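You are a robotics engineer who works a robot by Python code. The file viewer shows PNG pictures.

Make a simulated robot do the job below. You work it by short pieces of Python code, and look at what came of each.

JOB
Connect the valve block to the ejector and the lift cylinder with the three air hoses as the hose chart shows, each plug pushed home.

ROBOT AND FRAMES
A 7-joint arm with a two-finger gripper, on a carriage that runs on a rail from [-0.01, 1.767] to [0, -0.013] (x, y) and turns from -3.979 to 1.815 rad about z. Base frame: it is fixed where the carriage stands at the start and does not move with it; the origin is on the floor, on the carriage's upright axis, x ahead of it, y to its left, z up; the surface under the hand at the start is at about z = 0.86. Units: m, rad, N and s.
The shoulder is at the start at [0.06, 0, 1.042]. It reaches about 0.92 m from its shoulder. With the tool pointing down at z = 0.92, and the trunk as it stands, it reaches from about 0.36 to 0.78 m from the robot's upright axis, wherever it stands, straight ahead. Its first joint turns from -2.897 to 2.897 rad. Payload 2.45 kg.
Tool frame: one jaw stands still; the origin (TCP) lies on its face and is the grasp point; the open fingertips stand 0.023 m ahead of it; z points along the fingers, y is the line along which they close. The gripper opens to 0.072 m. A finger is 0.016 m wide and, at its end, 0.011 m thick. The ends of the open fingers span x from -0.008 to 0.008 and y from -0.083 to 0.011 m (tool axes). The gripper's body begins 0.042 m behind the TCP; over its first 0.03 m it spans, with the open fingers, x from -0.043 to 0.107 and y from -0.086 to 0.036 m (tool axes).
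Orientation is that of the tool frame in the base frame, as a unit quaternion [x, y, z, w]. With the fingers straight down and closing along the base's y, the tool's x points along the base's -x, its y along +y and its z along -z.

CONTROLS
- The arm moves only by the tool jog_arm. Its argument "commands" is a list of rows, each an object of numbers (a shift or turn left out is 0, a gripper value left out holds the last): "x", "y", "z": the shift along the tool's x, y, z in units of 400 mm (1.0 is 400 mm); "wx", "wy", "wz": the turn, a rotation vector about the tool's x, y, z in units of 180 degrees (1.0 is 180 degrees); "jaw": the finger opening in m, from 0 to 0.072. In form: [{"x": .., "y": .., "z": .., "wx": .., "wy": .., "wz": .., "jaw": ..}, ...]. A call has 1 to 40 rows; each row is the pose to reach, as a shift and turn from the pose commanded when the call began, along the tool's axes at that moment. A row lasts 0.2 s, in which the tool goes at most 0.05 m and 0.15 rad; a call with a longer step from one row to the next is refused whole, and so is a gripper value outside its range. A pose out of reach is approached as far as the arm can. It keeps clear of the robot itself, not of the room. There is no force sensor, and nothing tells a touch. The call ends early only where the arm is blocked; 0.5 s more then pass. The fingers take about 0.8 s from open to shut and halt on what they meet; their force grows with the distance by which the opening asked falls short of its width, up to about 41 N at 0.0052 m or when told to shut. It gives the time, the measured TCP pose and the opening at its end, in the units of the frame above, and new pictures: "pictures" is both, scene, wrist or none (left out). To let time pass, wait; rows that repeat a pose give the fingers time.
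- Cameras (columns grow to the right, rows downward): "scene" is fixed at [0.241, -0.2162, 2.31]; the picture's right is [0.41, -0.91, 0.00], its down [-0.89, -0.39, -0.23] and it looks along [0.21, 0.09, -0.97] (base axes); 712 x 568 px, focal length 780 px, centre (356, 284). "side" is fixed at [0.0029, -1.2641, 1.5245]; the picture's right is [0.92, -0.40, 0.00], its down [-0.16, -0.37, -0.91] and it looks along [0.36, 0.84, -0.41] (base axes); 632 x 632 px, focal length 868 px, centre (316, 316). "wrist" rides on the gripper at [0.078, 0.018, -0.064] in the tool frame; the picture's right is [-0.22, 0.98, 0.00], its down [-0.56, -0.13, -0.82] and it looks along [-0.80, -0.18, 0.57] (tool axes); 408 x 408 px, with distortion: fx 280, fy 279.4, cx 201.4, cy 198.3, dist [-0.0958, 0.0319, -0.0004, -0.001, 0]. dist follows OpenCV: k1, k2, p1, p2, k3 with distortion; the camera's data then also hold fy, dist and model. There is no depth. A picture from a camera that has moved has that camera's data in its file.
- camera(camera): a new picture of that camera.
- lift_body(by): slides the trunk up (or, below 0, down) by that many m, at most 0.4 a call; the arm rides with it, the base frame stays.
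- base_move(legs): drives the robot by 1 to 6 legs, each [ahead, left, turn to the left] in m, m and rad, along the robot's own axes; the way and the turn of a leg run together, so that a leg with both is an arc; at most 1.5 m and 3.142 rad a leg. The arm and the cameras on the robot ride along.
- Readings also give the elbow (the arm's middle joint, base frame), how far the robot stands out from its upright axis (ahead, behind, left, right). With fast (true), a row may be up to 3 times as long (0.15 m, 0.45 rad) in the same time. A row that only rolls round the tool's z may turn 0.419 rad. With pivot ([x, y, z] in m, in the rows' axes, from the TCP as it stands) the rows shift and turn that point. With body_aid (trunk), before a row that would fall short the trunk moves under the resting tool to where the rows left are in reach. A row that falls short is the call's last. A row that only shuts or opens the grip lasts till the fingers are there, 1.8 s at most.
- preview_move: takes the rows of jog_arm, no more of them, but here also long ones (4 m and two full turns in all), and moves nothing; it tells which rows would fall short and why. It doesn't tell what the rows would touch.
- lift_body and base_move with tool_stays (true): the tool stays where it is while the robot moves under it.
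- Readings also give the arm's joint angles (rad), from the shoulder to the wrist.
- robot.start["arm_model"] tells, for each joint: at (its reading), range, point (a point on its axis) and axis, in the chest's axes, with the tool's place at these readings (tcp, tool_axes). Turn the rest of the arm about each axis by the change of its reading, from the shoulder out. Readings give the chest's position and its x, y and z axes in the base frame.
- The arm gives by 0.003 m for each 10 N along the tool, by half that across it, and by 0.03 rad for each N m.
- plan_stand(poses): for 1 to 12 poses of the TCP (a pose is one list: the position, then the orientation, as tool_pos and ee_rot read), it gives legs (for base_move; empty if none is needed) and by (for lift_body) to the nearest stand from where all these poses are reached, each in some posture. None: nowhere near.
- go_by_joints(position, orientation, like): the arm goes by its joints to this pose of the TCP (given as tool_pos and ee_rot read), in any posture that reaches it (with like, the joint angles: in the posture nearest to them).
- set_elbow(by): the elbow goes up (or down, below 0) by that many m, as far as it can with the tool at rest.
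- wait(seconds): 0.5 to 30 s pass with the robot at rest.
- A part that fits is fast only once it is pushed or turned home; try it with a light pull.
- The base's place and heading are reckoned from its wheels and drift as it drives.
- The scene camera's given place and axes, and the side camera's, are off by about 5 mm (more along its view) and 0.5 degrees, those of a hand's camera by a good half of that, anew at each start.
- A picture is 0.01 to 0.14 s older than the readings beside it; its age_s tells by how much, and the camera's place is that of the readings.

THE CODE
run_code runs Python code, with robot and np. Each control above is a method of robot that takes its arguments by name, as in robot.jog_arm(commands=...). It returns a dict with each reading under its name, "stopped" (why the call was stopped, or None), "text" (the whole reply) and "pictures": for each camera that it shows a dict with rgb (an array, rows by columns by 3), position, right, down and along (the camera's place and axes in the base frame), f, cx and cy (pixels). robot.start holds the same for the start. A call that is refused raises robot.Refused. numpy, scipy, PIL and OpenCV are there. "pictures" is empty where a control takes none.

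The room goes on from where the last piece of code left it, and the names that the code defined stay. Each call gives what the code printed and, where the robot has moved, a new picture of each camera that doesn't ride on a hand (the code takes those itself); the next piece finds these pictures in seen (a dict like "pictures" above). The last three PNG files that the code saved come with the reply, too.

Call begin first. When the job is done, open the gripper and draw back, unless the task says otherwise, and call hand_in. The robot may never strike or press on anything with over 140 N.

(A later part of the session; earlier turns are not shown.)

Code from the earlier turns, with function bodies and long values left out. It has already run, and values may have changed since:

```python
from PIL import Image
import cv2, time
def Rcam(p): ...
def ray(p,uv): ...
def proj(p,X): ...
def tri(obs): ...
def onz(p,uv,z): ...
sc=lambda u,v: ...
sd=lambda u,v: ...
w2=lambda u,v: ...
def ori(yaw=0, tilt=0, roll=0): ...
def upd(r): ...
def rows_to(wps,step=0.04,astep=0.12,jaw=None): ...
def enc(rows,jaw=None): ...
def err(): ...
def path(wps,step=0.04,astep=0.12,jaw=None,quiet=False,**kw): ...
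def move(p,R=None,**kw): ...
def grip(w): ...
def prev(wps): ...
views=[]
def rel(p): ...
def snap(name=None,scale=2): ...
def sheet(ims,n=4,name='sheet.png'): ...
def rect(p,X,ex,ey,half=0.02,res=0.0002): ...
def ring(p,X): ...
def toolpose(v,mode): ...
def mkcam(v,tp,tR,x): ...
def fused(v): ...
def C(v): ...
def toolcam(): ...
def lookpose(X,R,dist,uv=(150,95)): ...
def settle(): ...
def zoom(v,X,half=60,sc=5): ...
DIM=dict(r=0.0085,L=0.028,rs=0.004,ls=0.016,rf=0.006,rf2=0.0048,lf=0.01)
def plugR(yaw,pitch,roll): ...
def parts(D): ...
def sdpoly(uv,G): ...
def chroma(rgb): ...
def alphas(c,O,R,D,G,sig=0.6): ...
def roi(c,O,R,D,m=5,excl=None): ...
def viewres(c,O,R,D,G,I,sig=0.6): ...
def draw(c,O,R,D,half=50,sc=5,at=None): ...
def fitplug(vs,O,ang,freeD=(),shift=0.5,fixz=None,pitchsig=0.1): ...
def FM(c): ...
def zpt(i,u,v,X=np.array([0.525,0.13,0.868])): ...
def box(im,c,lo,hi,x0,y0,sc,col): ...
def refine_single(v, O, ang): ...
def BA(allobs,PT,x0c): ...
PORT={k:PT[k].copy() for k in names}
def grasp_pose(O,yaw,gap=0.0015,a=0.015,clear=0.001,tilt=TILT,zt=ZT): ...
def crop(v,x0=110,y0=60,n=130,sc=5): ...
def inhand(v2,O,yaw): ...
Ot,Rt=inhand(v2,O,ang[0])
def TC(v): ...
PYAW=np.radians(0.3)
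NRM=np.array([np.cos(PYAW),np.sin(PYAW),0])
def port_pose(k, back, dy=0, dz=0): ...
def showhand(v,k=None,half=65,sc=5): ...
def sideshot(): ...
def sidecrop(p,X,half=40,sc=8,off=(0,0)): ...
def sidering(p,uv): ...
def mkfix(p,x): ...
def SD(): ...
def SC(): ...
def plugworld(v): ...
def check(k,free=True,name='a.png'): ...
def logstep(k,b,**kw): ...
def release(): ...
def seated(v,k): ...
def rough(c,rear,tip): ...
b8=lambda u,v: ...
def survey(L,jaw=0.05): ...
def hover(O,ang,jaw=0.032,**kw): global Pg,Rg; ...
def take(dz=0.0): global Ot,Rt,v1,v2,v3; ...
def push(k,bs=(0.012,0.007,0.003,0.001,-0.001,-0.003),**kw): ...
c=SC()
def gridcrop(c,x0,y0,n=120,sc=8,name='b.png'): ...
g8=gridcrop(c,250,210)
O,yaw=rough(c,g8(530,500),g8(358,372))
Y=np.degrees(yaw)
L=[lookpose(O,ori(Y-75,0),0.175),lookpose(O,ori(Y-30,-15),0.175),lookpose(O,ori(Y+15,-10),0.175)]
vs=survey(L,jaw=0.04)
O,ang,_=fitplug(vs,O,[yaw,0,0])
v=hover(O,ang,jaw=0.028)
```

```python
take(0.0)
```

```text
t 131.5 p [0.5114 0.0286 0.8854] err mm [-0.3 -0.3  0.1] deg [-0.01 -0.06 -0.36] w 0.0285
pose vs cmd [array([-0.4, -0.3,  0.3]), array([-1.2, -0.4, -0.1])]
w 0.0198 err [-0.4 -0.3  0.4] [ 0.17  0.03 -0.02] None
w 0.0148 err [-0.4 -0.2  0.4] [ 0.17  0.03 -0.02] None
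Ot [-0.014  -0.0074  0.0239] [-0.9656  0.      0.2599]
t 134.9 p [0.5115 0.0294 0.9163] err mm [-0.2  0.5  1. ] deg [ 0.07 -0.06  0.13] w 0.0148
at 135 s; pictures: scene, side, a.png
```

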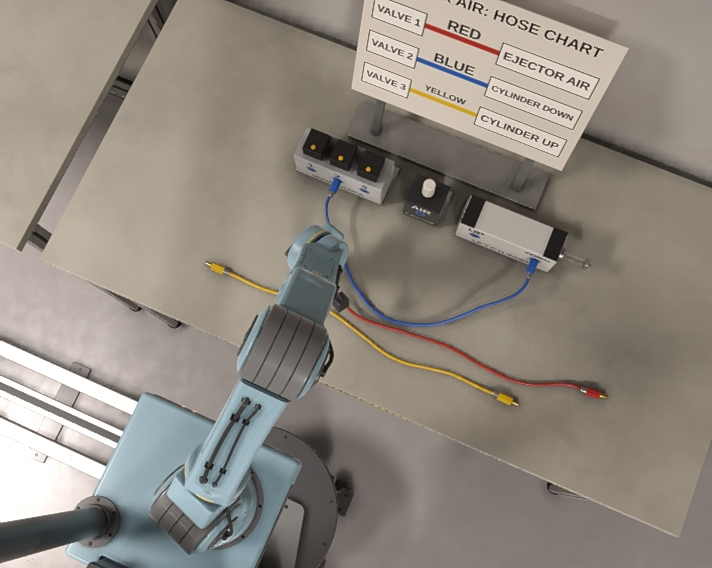

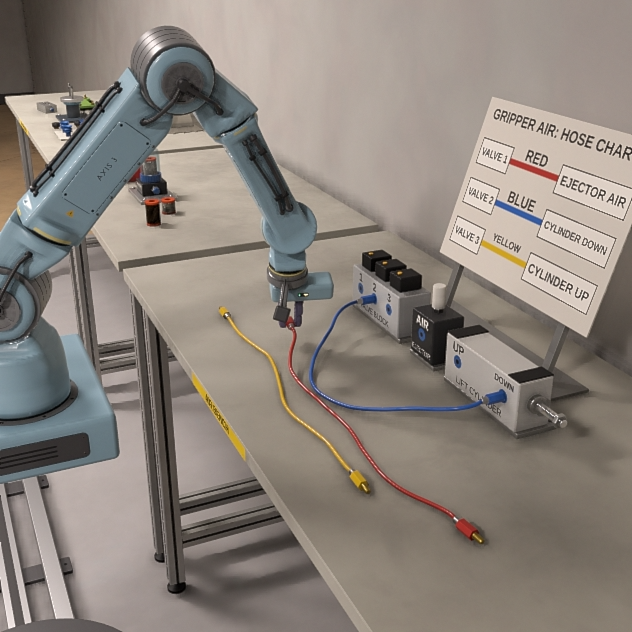

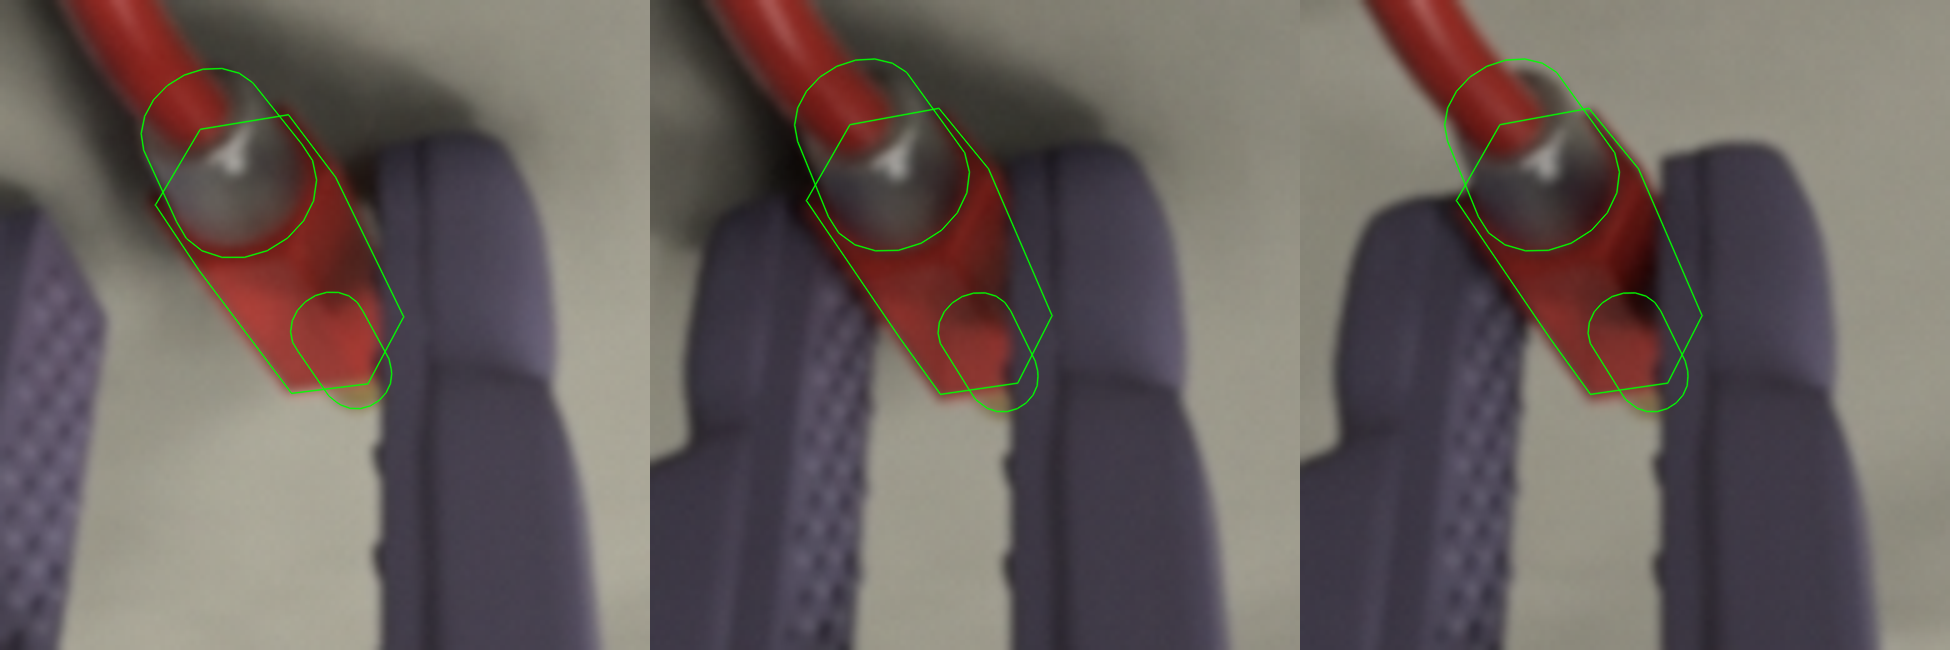

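```python
Ot[2]-=0.0003
P,R=port_pose('V1',0.035)
path([(np.array([0.545,0.09,0.95]),ori(45,15)),(P+[-0.03,0,0.01],R),(P,R)],step=0.025,astep=0.1)
move(*port_pose('V1',0.0185),step=0.008);v=check('V1')
```

```text
t 139.1 p [0.635  0.1035 0.9317] err mm [0.6 0.6 0.8] deg [ 0.17 -0.11  0.18] w 0.0148
t 140.0 p [0.6497 0.1041 0.9316] err mm [-1.2  1.1  0.7] deg [0.17 0.   0.18] w 0.0148
face-port mm [-19.2   0.4   0.1] tip-port [-3.7  0.5  0.1] dir [ 1.      0.0081 -0.0004] vs cmd [-0.7  0.4  0.1] w 0.0148
at 141 s; pictures: scene, side, a.png
```

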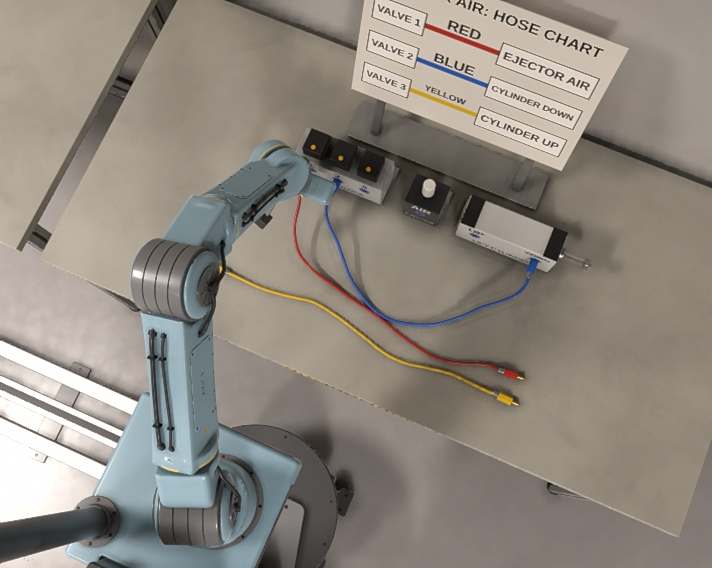

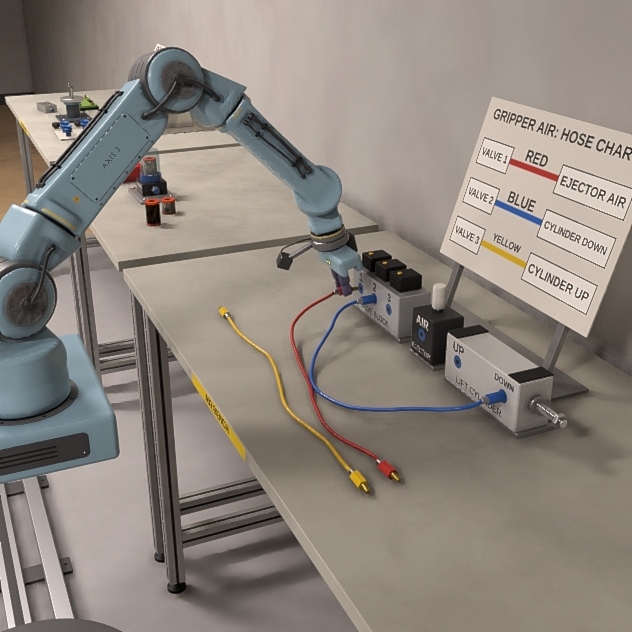

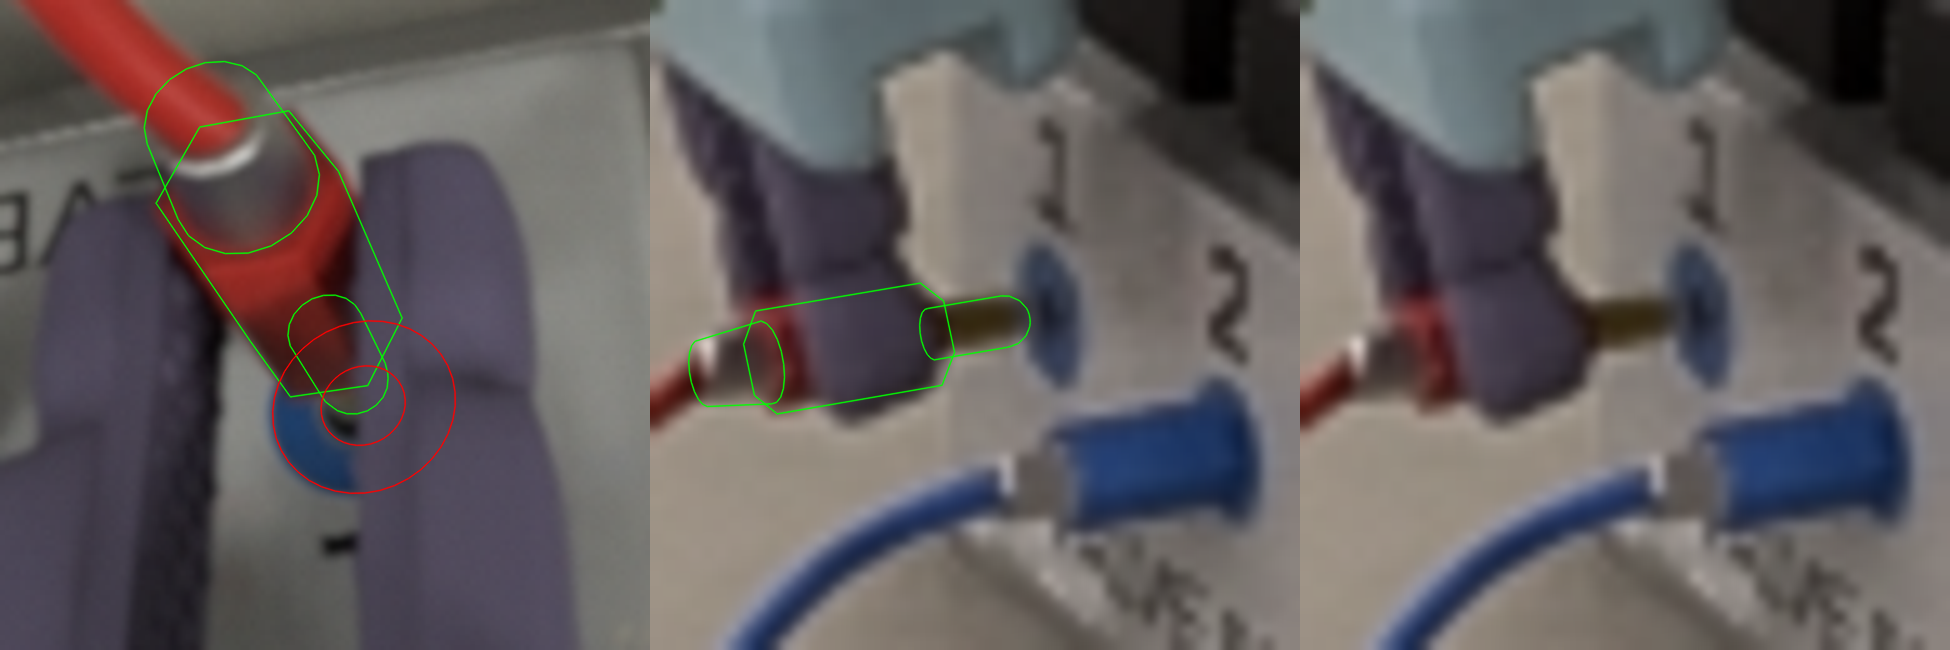

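```python
def home(k,**kw):
    if push(k,bs=(0.012,0.007,0.003,0.001,-0.001,-0.003,-0.0047),**kw):
        for b in(0.0,0.0022,-0.0007): logstep(k,b,**kw)
    return check(k,False)
v=home('V1',dy=-0.0003)
```

```text
cmd -12.0 face [-12.3  -0.    0.6] rot [ 0.17 -0.    0.23] w 0.0148
cmd -7.0 face [-9.1  0.2 -0.1] rot [0.07 0.41 0.17] w 0.0148
cmd -3.0 face [-4.8 -1.1 -0.2] rot [0.13 0.58 0.13] w 0.0148
cmd -1.0 face [-4.3 -0.6  0.6] rot [0.1  0.7  0.08] w 0.0148
cmd 1.0 face [-2.8 -0.8 -0.9] rot [0.14 0.78 0.05] w 0.0148
cmd 3.0 face [-0.5  0.3 -0.3] rot [0.03 0.66 0.08] w 0.0148
cmd 4.7 face [ 1.2 -0.3 -0.1] rot [ 0.1   0.72 -0.06] w 0.0148
cmd -0.0 face [ 1.5 -0.4 -0.1] rot [0.13 0.04 0.2 ] w 0.0148
cmd -2.2 face [ 2.  -0.4 -0.3] rot [ 0.05 -0.31 -0.04] w 0.0148
cmd 0.7 face [ 1.7 -0.4  0.1] rot [ 0.15 -0.02 -0.07] w 0.0148
face-port mm [ 1.7 -0.4  0.1] tip-port [17.2 -0.3  0.1] dir [1.     0.004  0.0003] vs cmd [ 1.  -0.1  0.1] w 0.0148
at 153 s; pictures: scene, side, a.png
```

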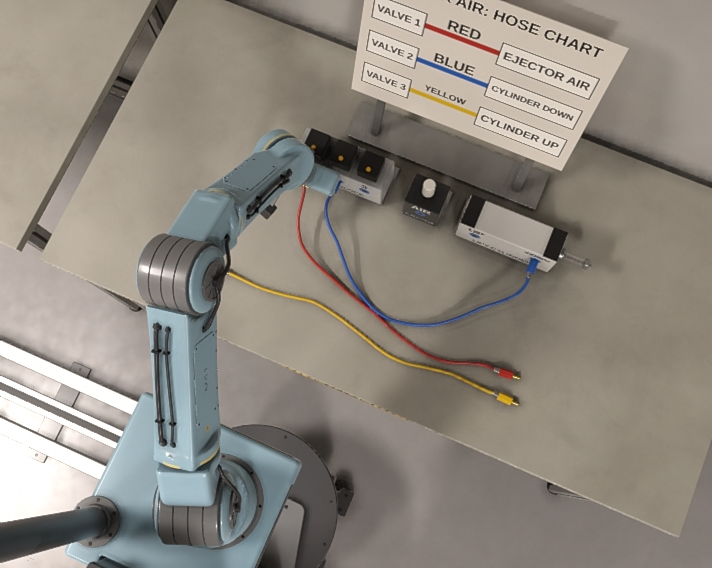

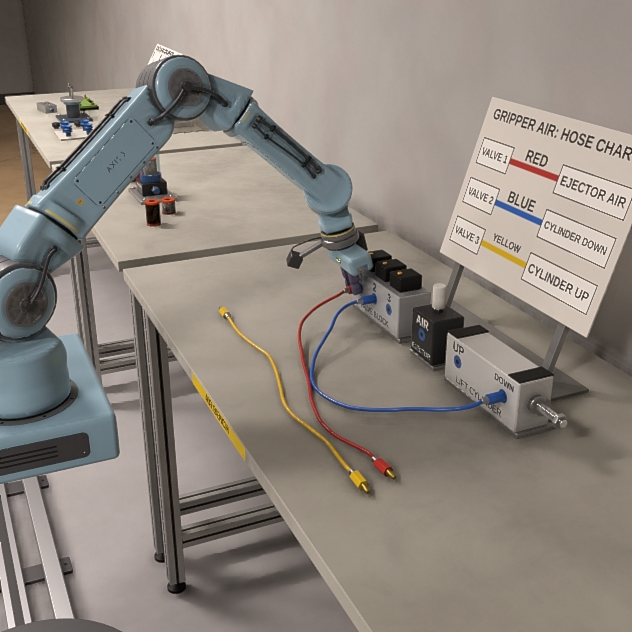

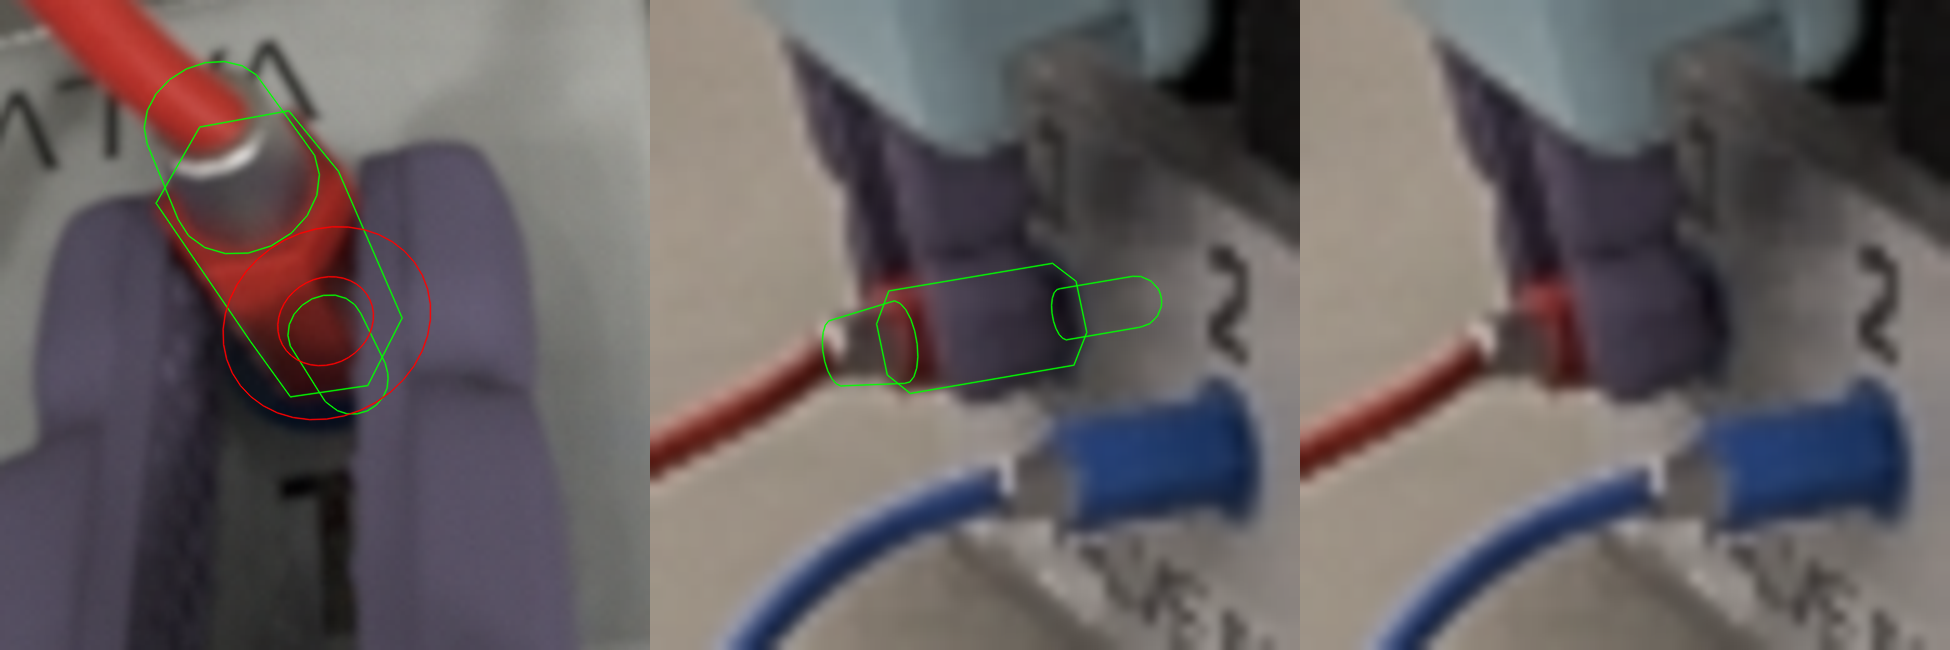

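```python
move(*port_pose('V1',-0.0013,dy=-0.0003),quiet=True)
release();settle();v=snap()
c=SD();sheet([seated(v,'V1'),draw(c,PORT['V1']+NRM*0.0005,plugR(PYAW,0,0),DIM,25,12)],2,'a.png')
c=SC();g8=gridcrop(c,430,320)
```

```text
w 0.0265 err [0.4 0.2 0.6] [ 0.08  0.   -0.06] None
t 155.3 p [0.6619 0.1068 0.9596] err mm [-1.   0.1 -0.3] deg [ 0.08  0.   -0.06] w 0.0265
t 156.2 p [0.6277 0.1077 0.9907] err mm [-0.2  1.   0.8] deg [ 0.08  0.   -0.06] w 0.0265
at 157 s; pictures: scene, side, a.png, b.png
```

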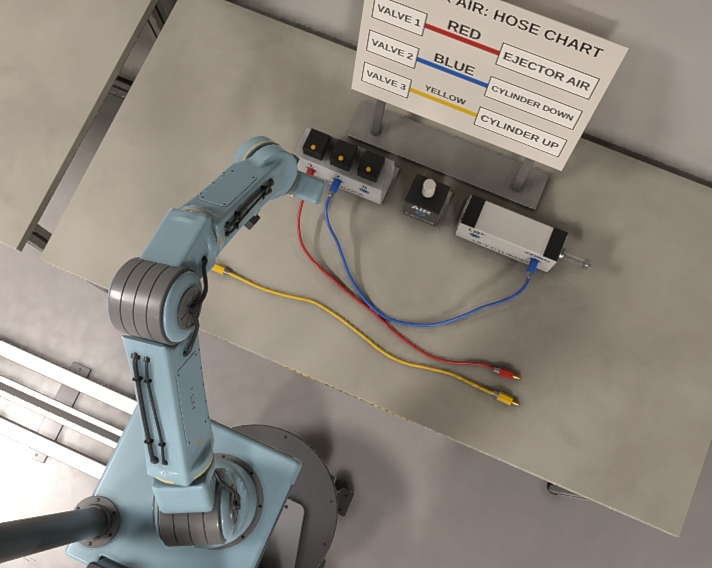

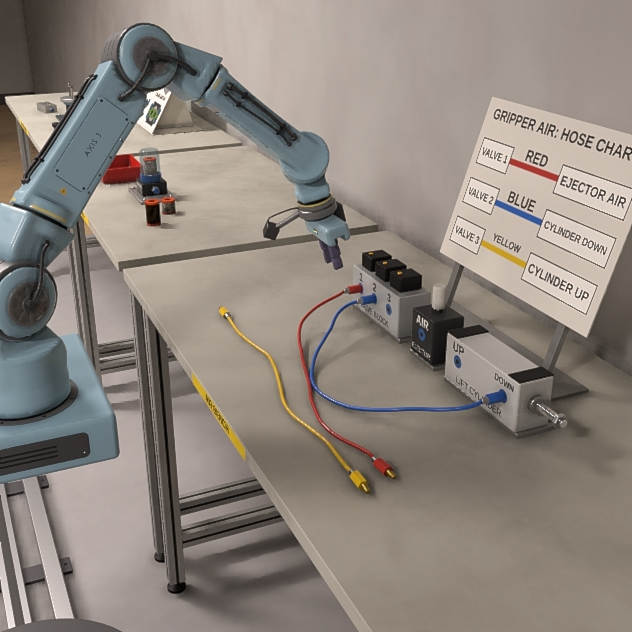

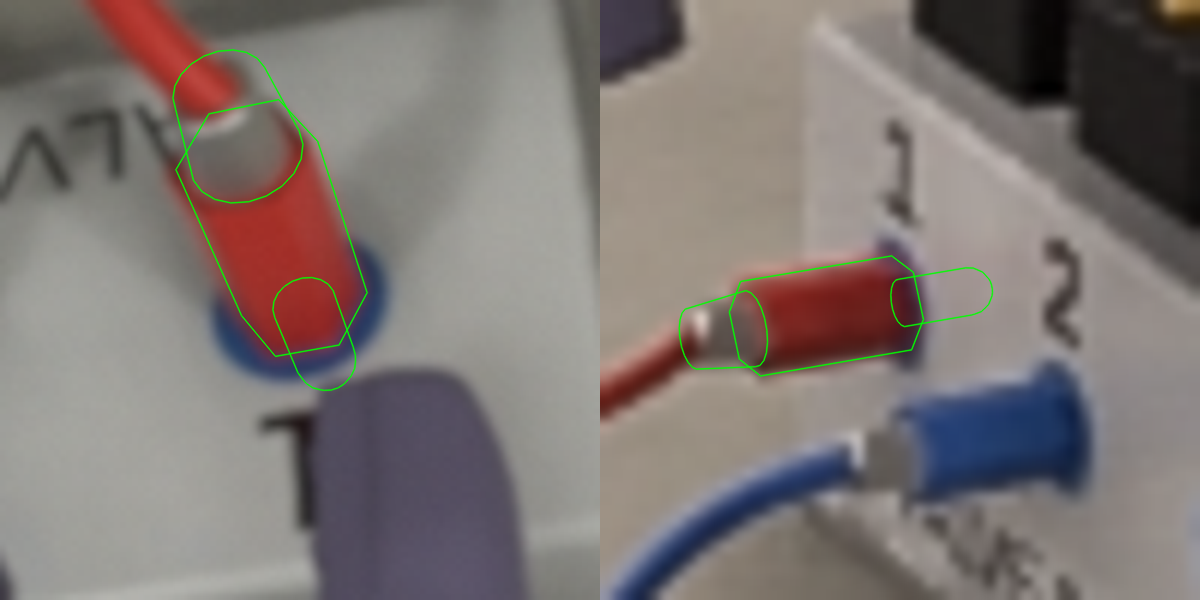

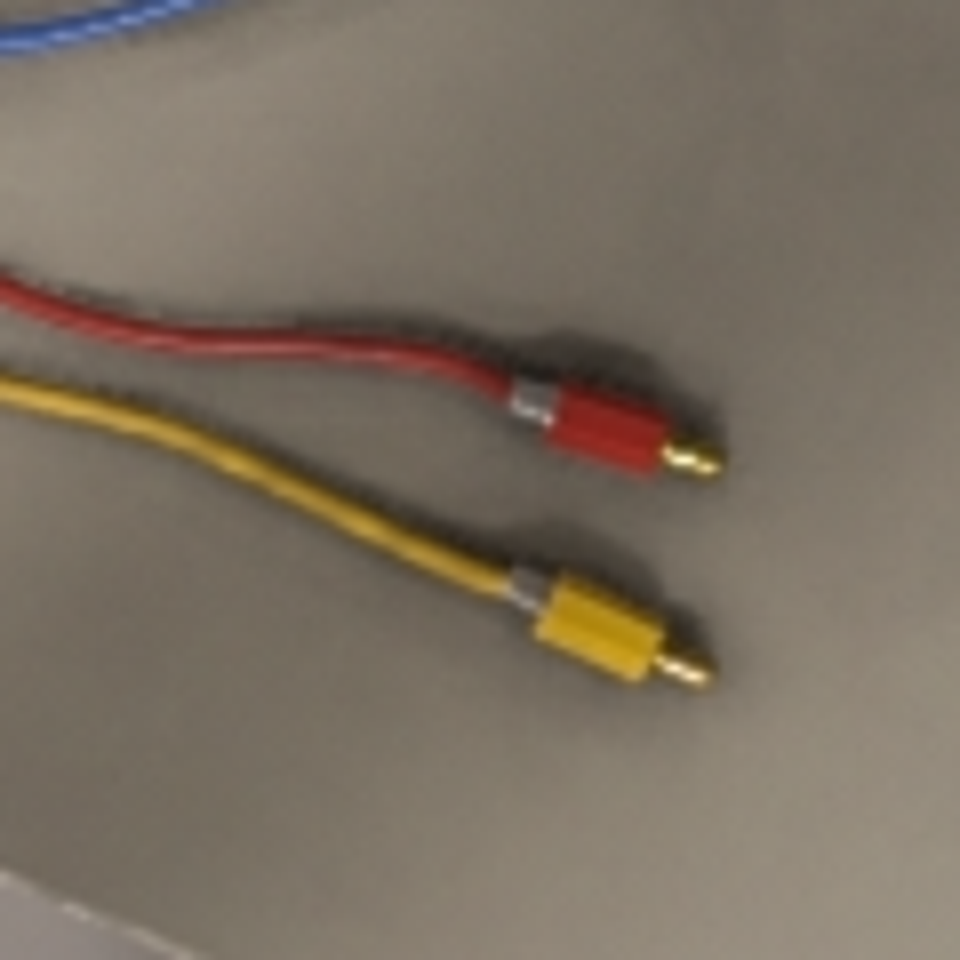

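```python
O,yaw=rough(c,g8(512,395),g8(728,464));Y=np.degrees(yaw);print(O,Y)
Oy,yy_=rough(c,g8(507,580),g8(717,674));print(Oy,np.degrees(yy_))
L=[lookpose(O,ori(Y+75,0),0.175),lookpose(O,ori(Y+35,-10),0.175),lookpose(O,ori(Y-10,-10),0.175)]
print([l[0] for l in L])
move((0.53,-0.3,1.0),ori(0,5),jaw=0.04);prev(L)
vs=survey(L,jaw=0.04)
O,ang,_=fitplug(vs,O,[yaw,0,0])
v=hover(O,ang,jaw=0.025)
```

```text
[ 0.4841 -0.4044  0.8665] -84.32998093761402
[ 0.4399 -0.4192  0.8665] -90.74150801304071
[array([ 0.4849, -0.3738,  0.9429]), array([ 0.513 , -0.3916,  0.9425]), array([ 0.5136, -0.4157,  0.9425])]
t 159.3 p [ 0.5298 -0.2985  1.0001] err mm [-0.2  1.5  0.1] deg [ 0.24 -0.04 -0.22] w 0.0404
every row is in reach
t 160.3 p [ 0.4845 -0.3711  0.943 ] err mm [-0.4  2.7  0.1] deg [ 0.23 -0.02  0.04] w 0.0404
t 162.3 p [ 0.5133 -0.39    0.9415] err mm [ 0.3  1.6 -1. ] deg [ 0.1   0.07 -0.2 ] w 0.0404
t 164.6 p [ 0.5144 -0.4137  0.9418] err mm [ 0.8  2.  -0.7] deg [ 0.15 -0.03 -0.06] w 0.0404
O [ 0.4835 -0.4054  0.8672] ypr [-84.5  -0.1   1.8] {} shifts [-0.3 -0.1  0.4  0.1 -0.  -0.1]
t 166.4 p [ 0.4916 -0.3835  0.9299] err mm [ 1.1  1.1 -0.4] deg [ 0.12 -0.01 -0.01] w 0.0254
t 167.2 p [ 0.4901 -0.384   0.9019] err mm [-0.4  0.6 -1.4] deg [ 0.11  0.13 -0.2 ] w 0.0254
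pose vs cmd [array([-0.2,  0.9, -1. ]), array([ 0.7, -0.7, -0.9])]
at 168 s; pictures: scene, side, fit.png, a.png
```

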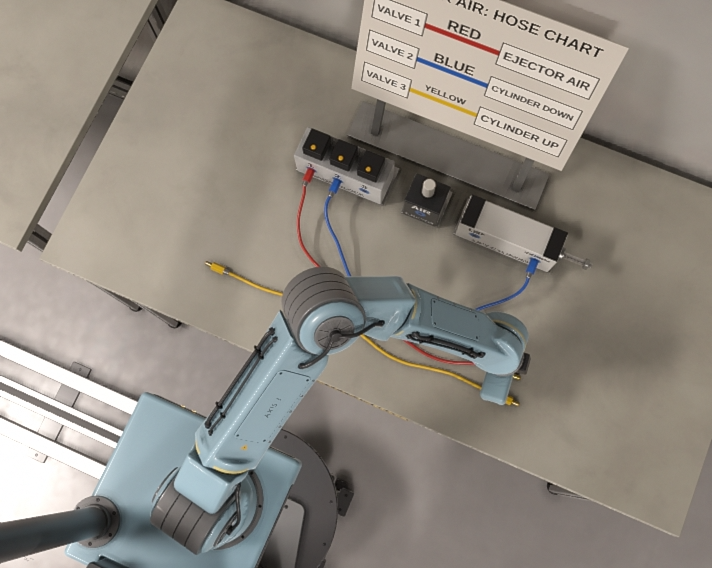

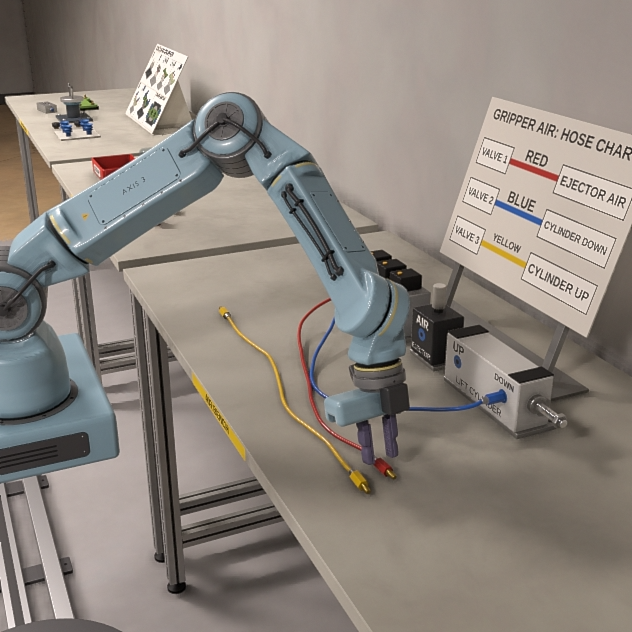

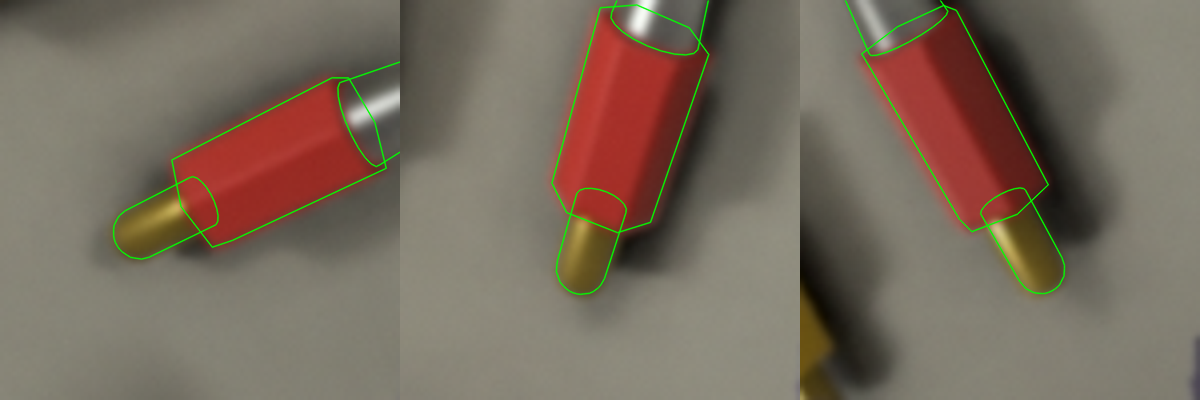

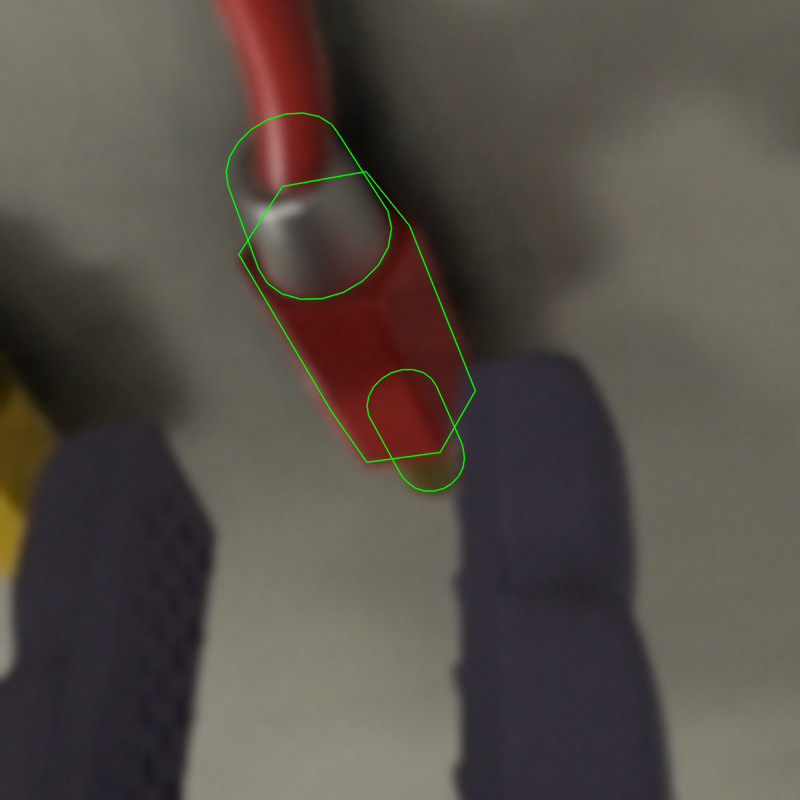

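```python
take(0.0006)
# ejector face direction from earlier views: base-plate front corners
a=tri([(C(views[8]),(940-816,490-408)),(C(views[11]),(672-408,880-816)),(C(views[10]),(160,911-816))]);b=tri([(C(views[8]),(1038-816,479-408)),(C(views[11]),(782-408,861-816)),(C(views[10]),(242,913-816))]);print(a,b)
```

```text
t 168.5 p [ 0.4905 -0.3835  0.8856] err mm [-0.   1.1 -0.3] deg [ 0.11 -0.02 -0.09] w 0.0254
pose vs cmd [array([-0.2,  1. ,  0.1]), array([ 1. , -0.1, -0.1])]
w 0.0193 err [-0.1  1.   0.2] [ 0.11  0.13 -0.2 ] None
w 0.0145 err [-0.2  1.   0.2] [ 0.11  0.13 -0.2 ] None
Ot [-0.0149 -0.0073  0.0234] [-0.9662  0.      0.2579]
t 171.8 p [ 0.4912 -0.3841  0.9148] err mm [ 0.7  0.5 -0.5] deg [ 0.11  0.13 -0.2 ] w 0.0145
(array([ 0.6988, -0.1665,  0.8564]), array([0.0057, 0.0022, 0.0036])) (array([ 0.6933, -0.0895,  0.8597]), array([0.0027, 0.0033, 0.0057]))
at 172 s; pictures: scene, side, a.png
```

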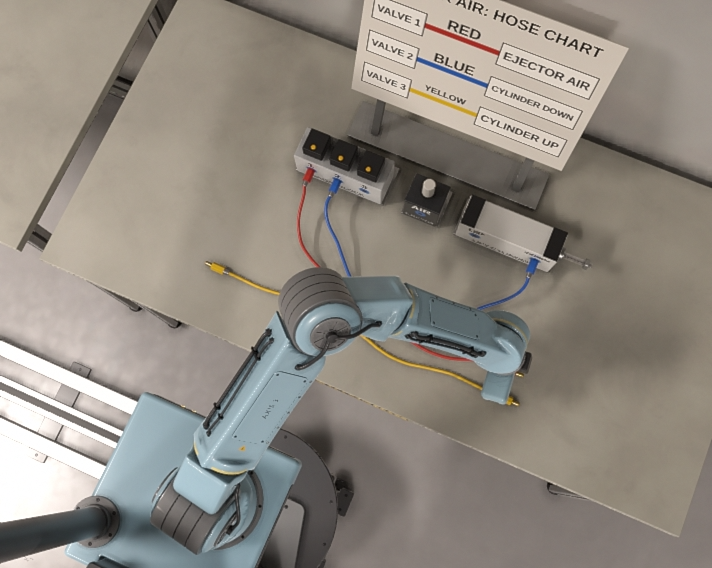

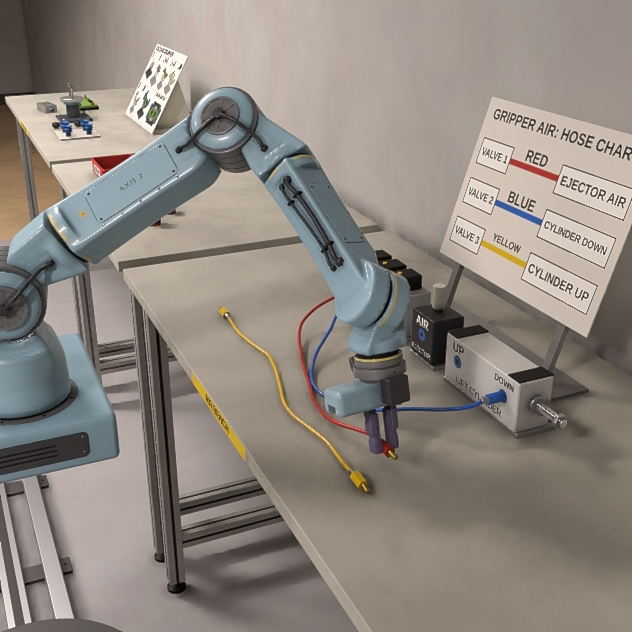

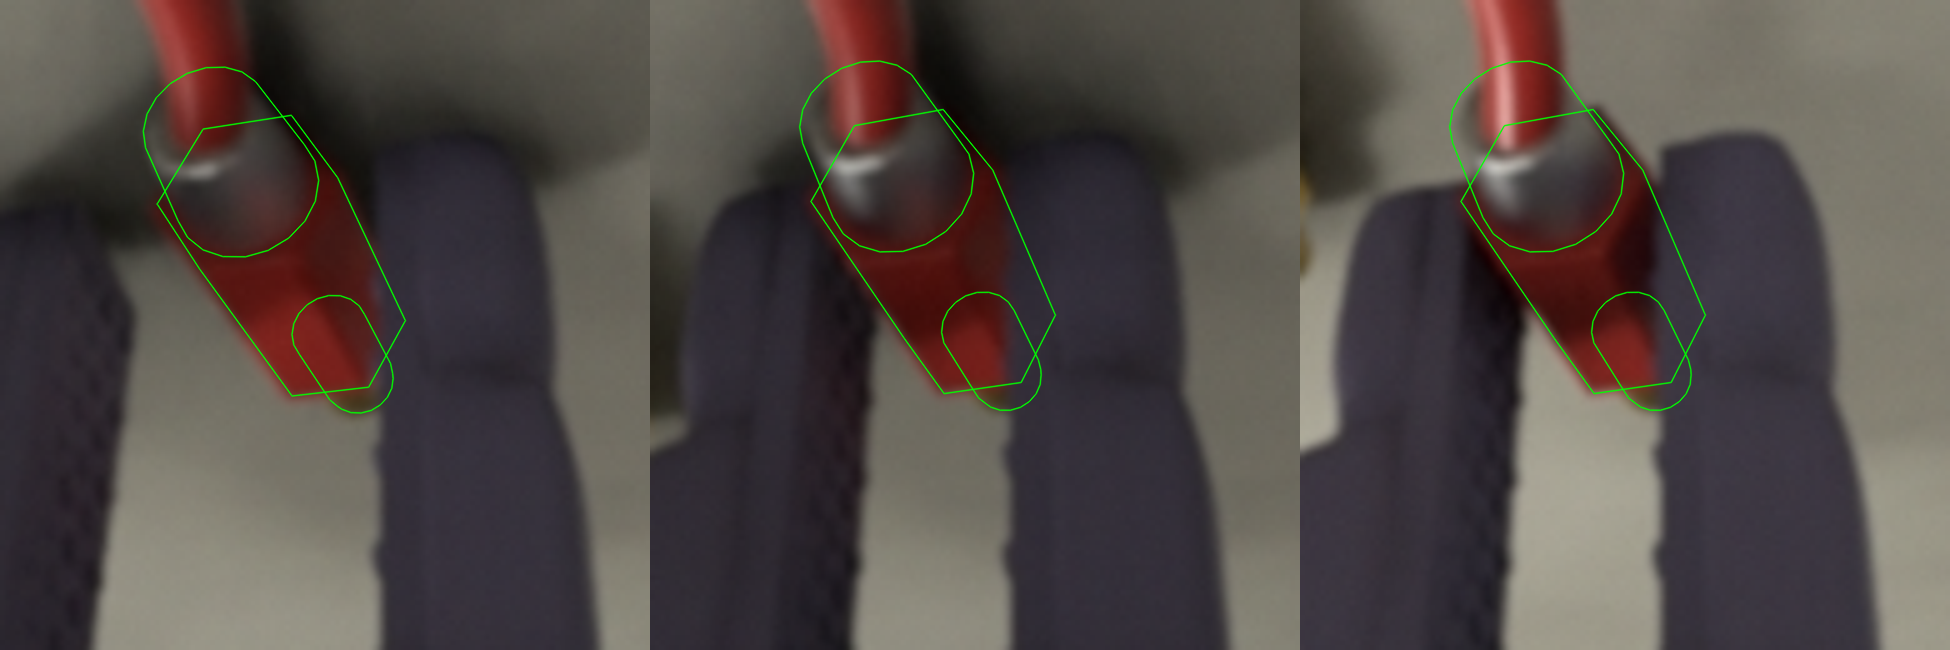

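```python
P,R=port_pose('AIR',0.035)
path([(np.array([0.53,-0.34,0.96]),ori(-60,15)),(np.array([0.59,-0.24,0.965]),ori(-20,15)),(P+[-0.015,0,0.02],R),(P,R)],step=0.025,astep=0.1)
move(*port_pose('AIR',0.0185),step=0.008);v=check('AIR')
ims=[]
for i in(8,11):
    im,g=rect(C(views[i]),np.array([0.69,-0.129,0.864]),(0,-1,0),(-1,0,0),0.06,0.0002);im=im.copy();cv2.line(im,(0,300),(600,300),(0,255,0),1);ims.append(im)
sheet(ims,2,'b.png')
```

```text
t 176.5 p [ 0.6353 -0.1217  0.9315] err mm [0.1 0.7 0.7] deg [ 0.11 -0.11 -0.29] w 0.0145
t 177.4 p [ 0.6518 -0.121   0.9302] err mm [ 0.1  1.4 -0.6] deg [ 0.1  -0.11 -0.17] w 0.0145
face-port mm [-18.8   0.3  -0.2] tip-port [-3.3  0.3 -0.2] dir [1.     0.0018 0.0016] vs cmd [-0.3  0.4 -0.2] w 0.0145
at 178 s; pictures: scene, side, a.png, b.png
```

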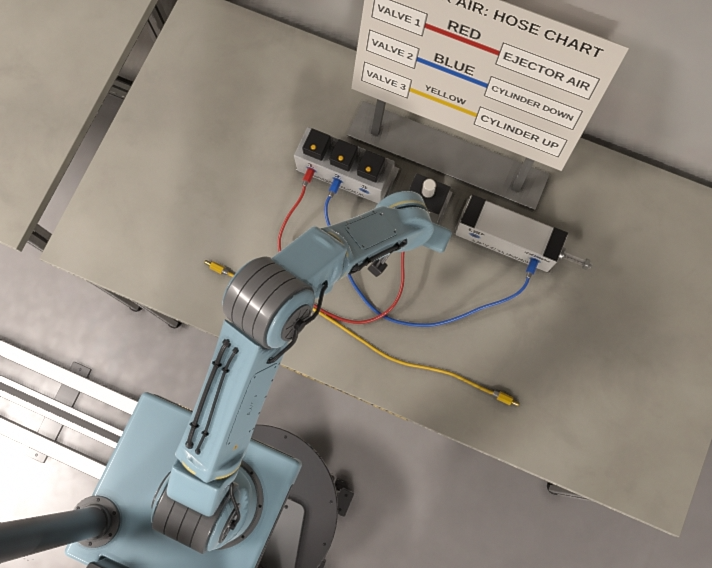

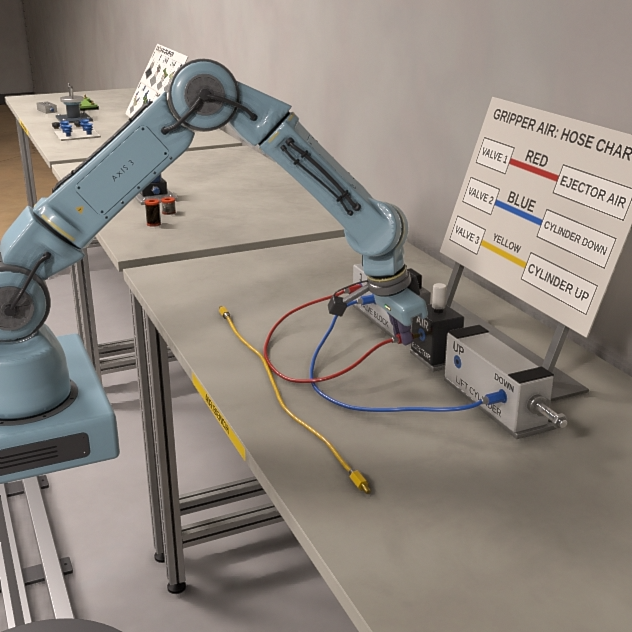

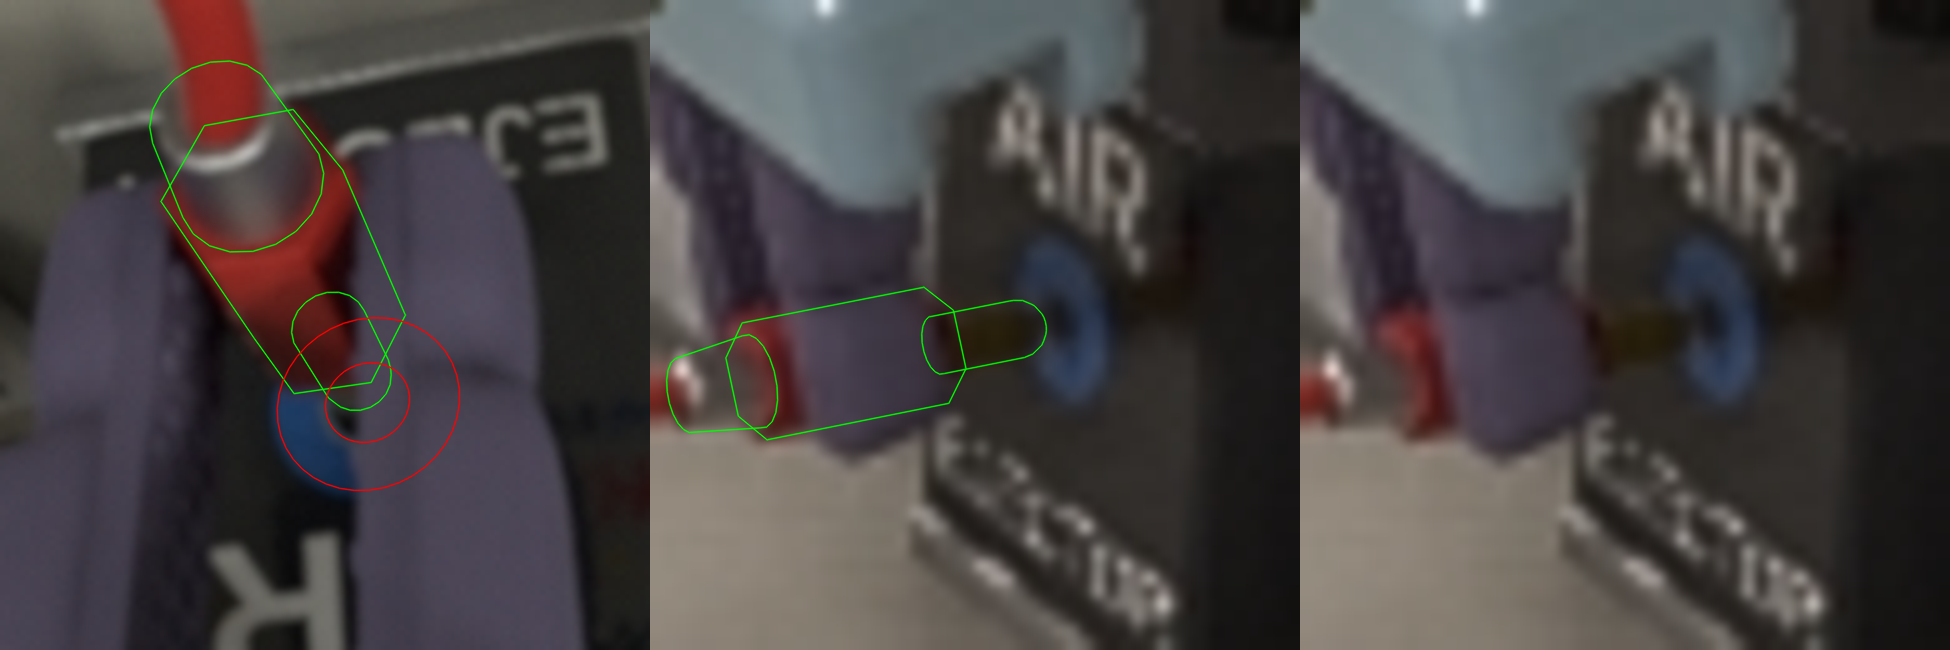

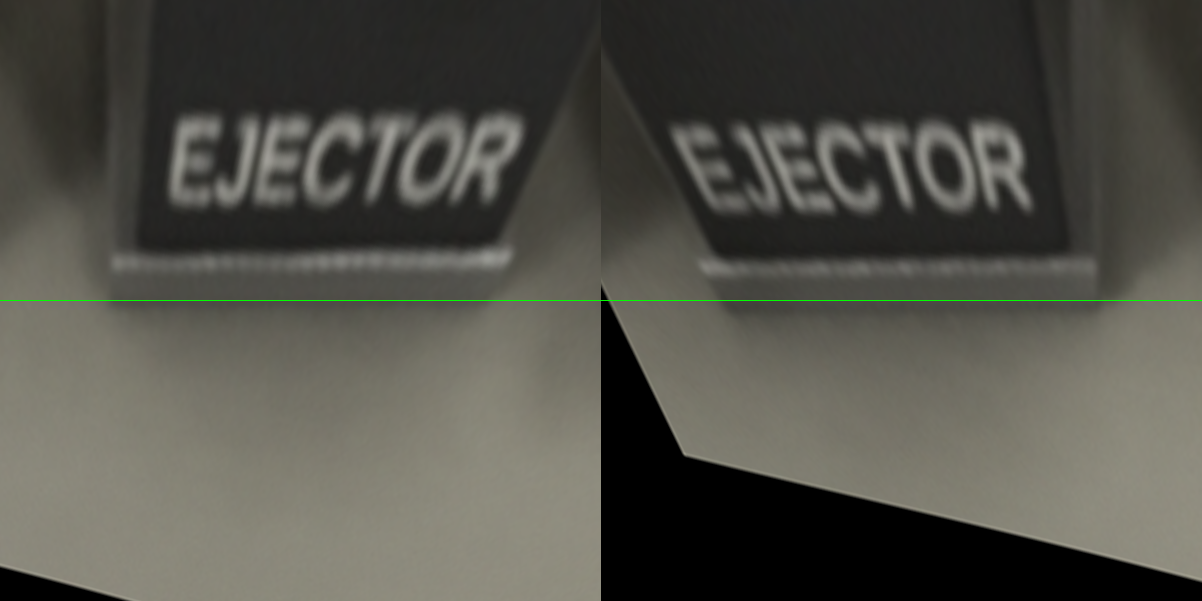

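```python
v=home('AIR',dy=-0.0002,dz=0.0002)
```

```text
cmd -12.0 face [-12.6  -0.4   0.8] rot [ 0.1  -0.09 -0.27] w 0.0145
cmd -7.0 face [-7.2  0.1  0.3] rot [0.22 0.13 0.06] w 0.0145
cmd -3.0 face [-4.7  0.1  0.2] rot [ 0.15  0.36 -0.06] w 0.0145
cmd -1.0 face [-4.   0.6  0.5] rot [0.2  0.47 0.06] w 0.0145
cmd 1.0 face [-3.3  0.  -0.2] rot [ 0.29  0.64 -0.03] w 0.0145
cmd 3.0 face [-0.4  0.3 -0.3] rot [ 0.21  0.5  -0.12] w 0.0145
cmd 4.7 face [0.6 1.  0.1] rot [0.27 0.47 0.01] w 0.0145
cmd -0.0 face [ 0.1  0.9 -0.3] rot [0.16 0.   0.15] w 0.0145
cmd -2.2 face [0.  0.5 0.1] rot [ 0.11 -0.3   0.24] w 0.0145
cmd 0.7 face [0.5 0.9 0.2] rot [0.14 0.04 0.11] w 0.0145
face-port mm [0.5 0.9 0.2] tip-port [16.   1.   0.2] dir [ 1.      0.007  -0.0008] vs cmd [-0.2  1.   0. ] w 0.0145
at 191 s; pictures: scene, side, a.png
```

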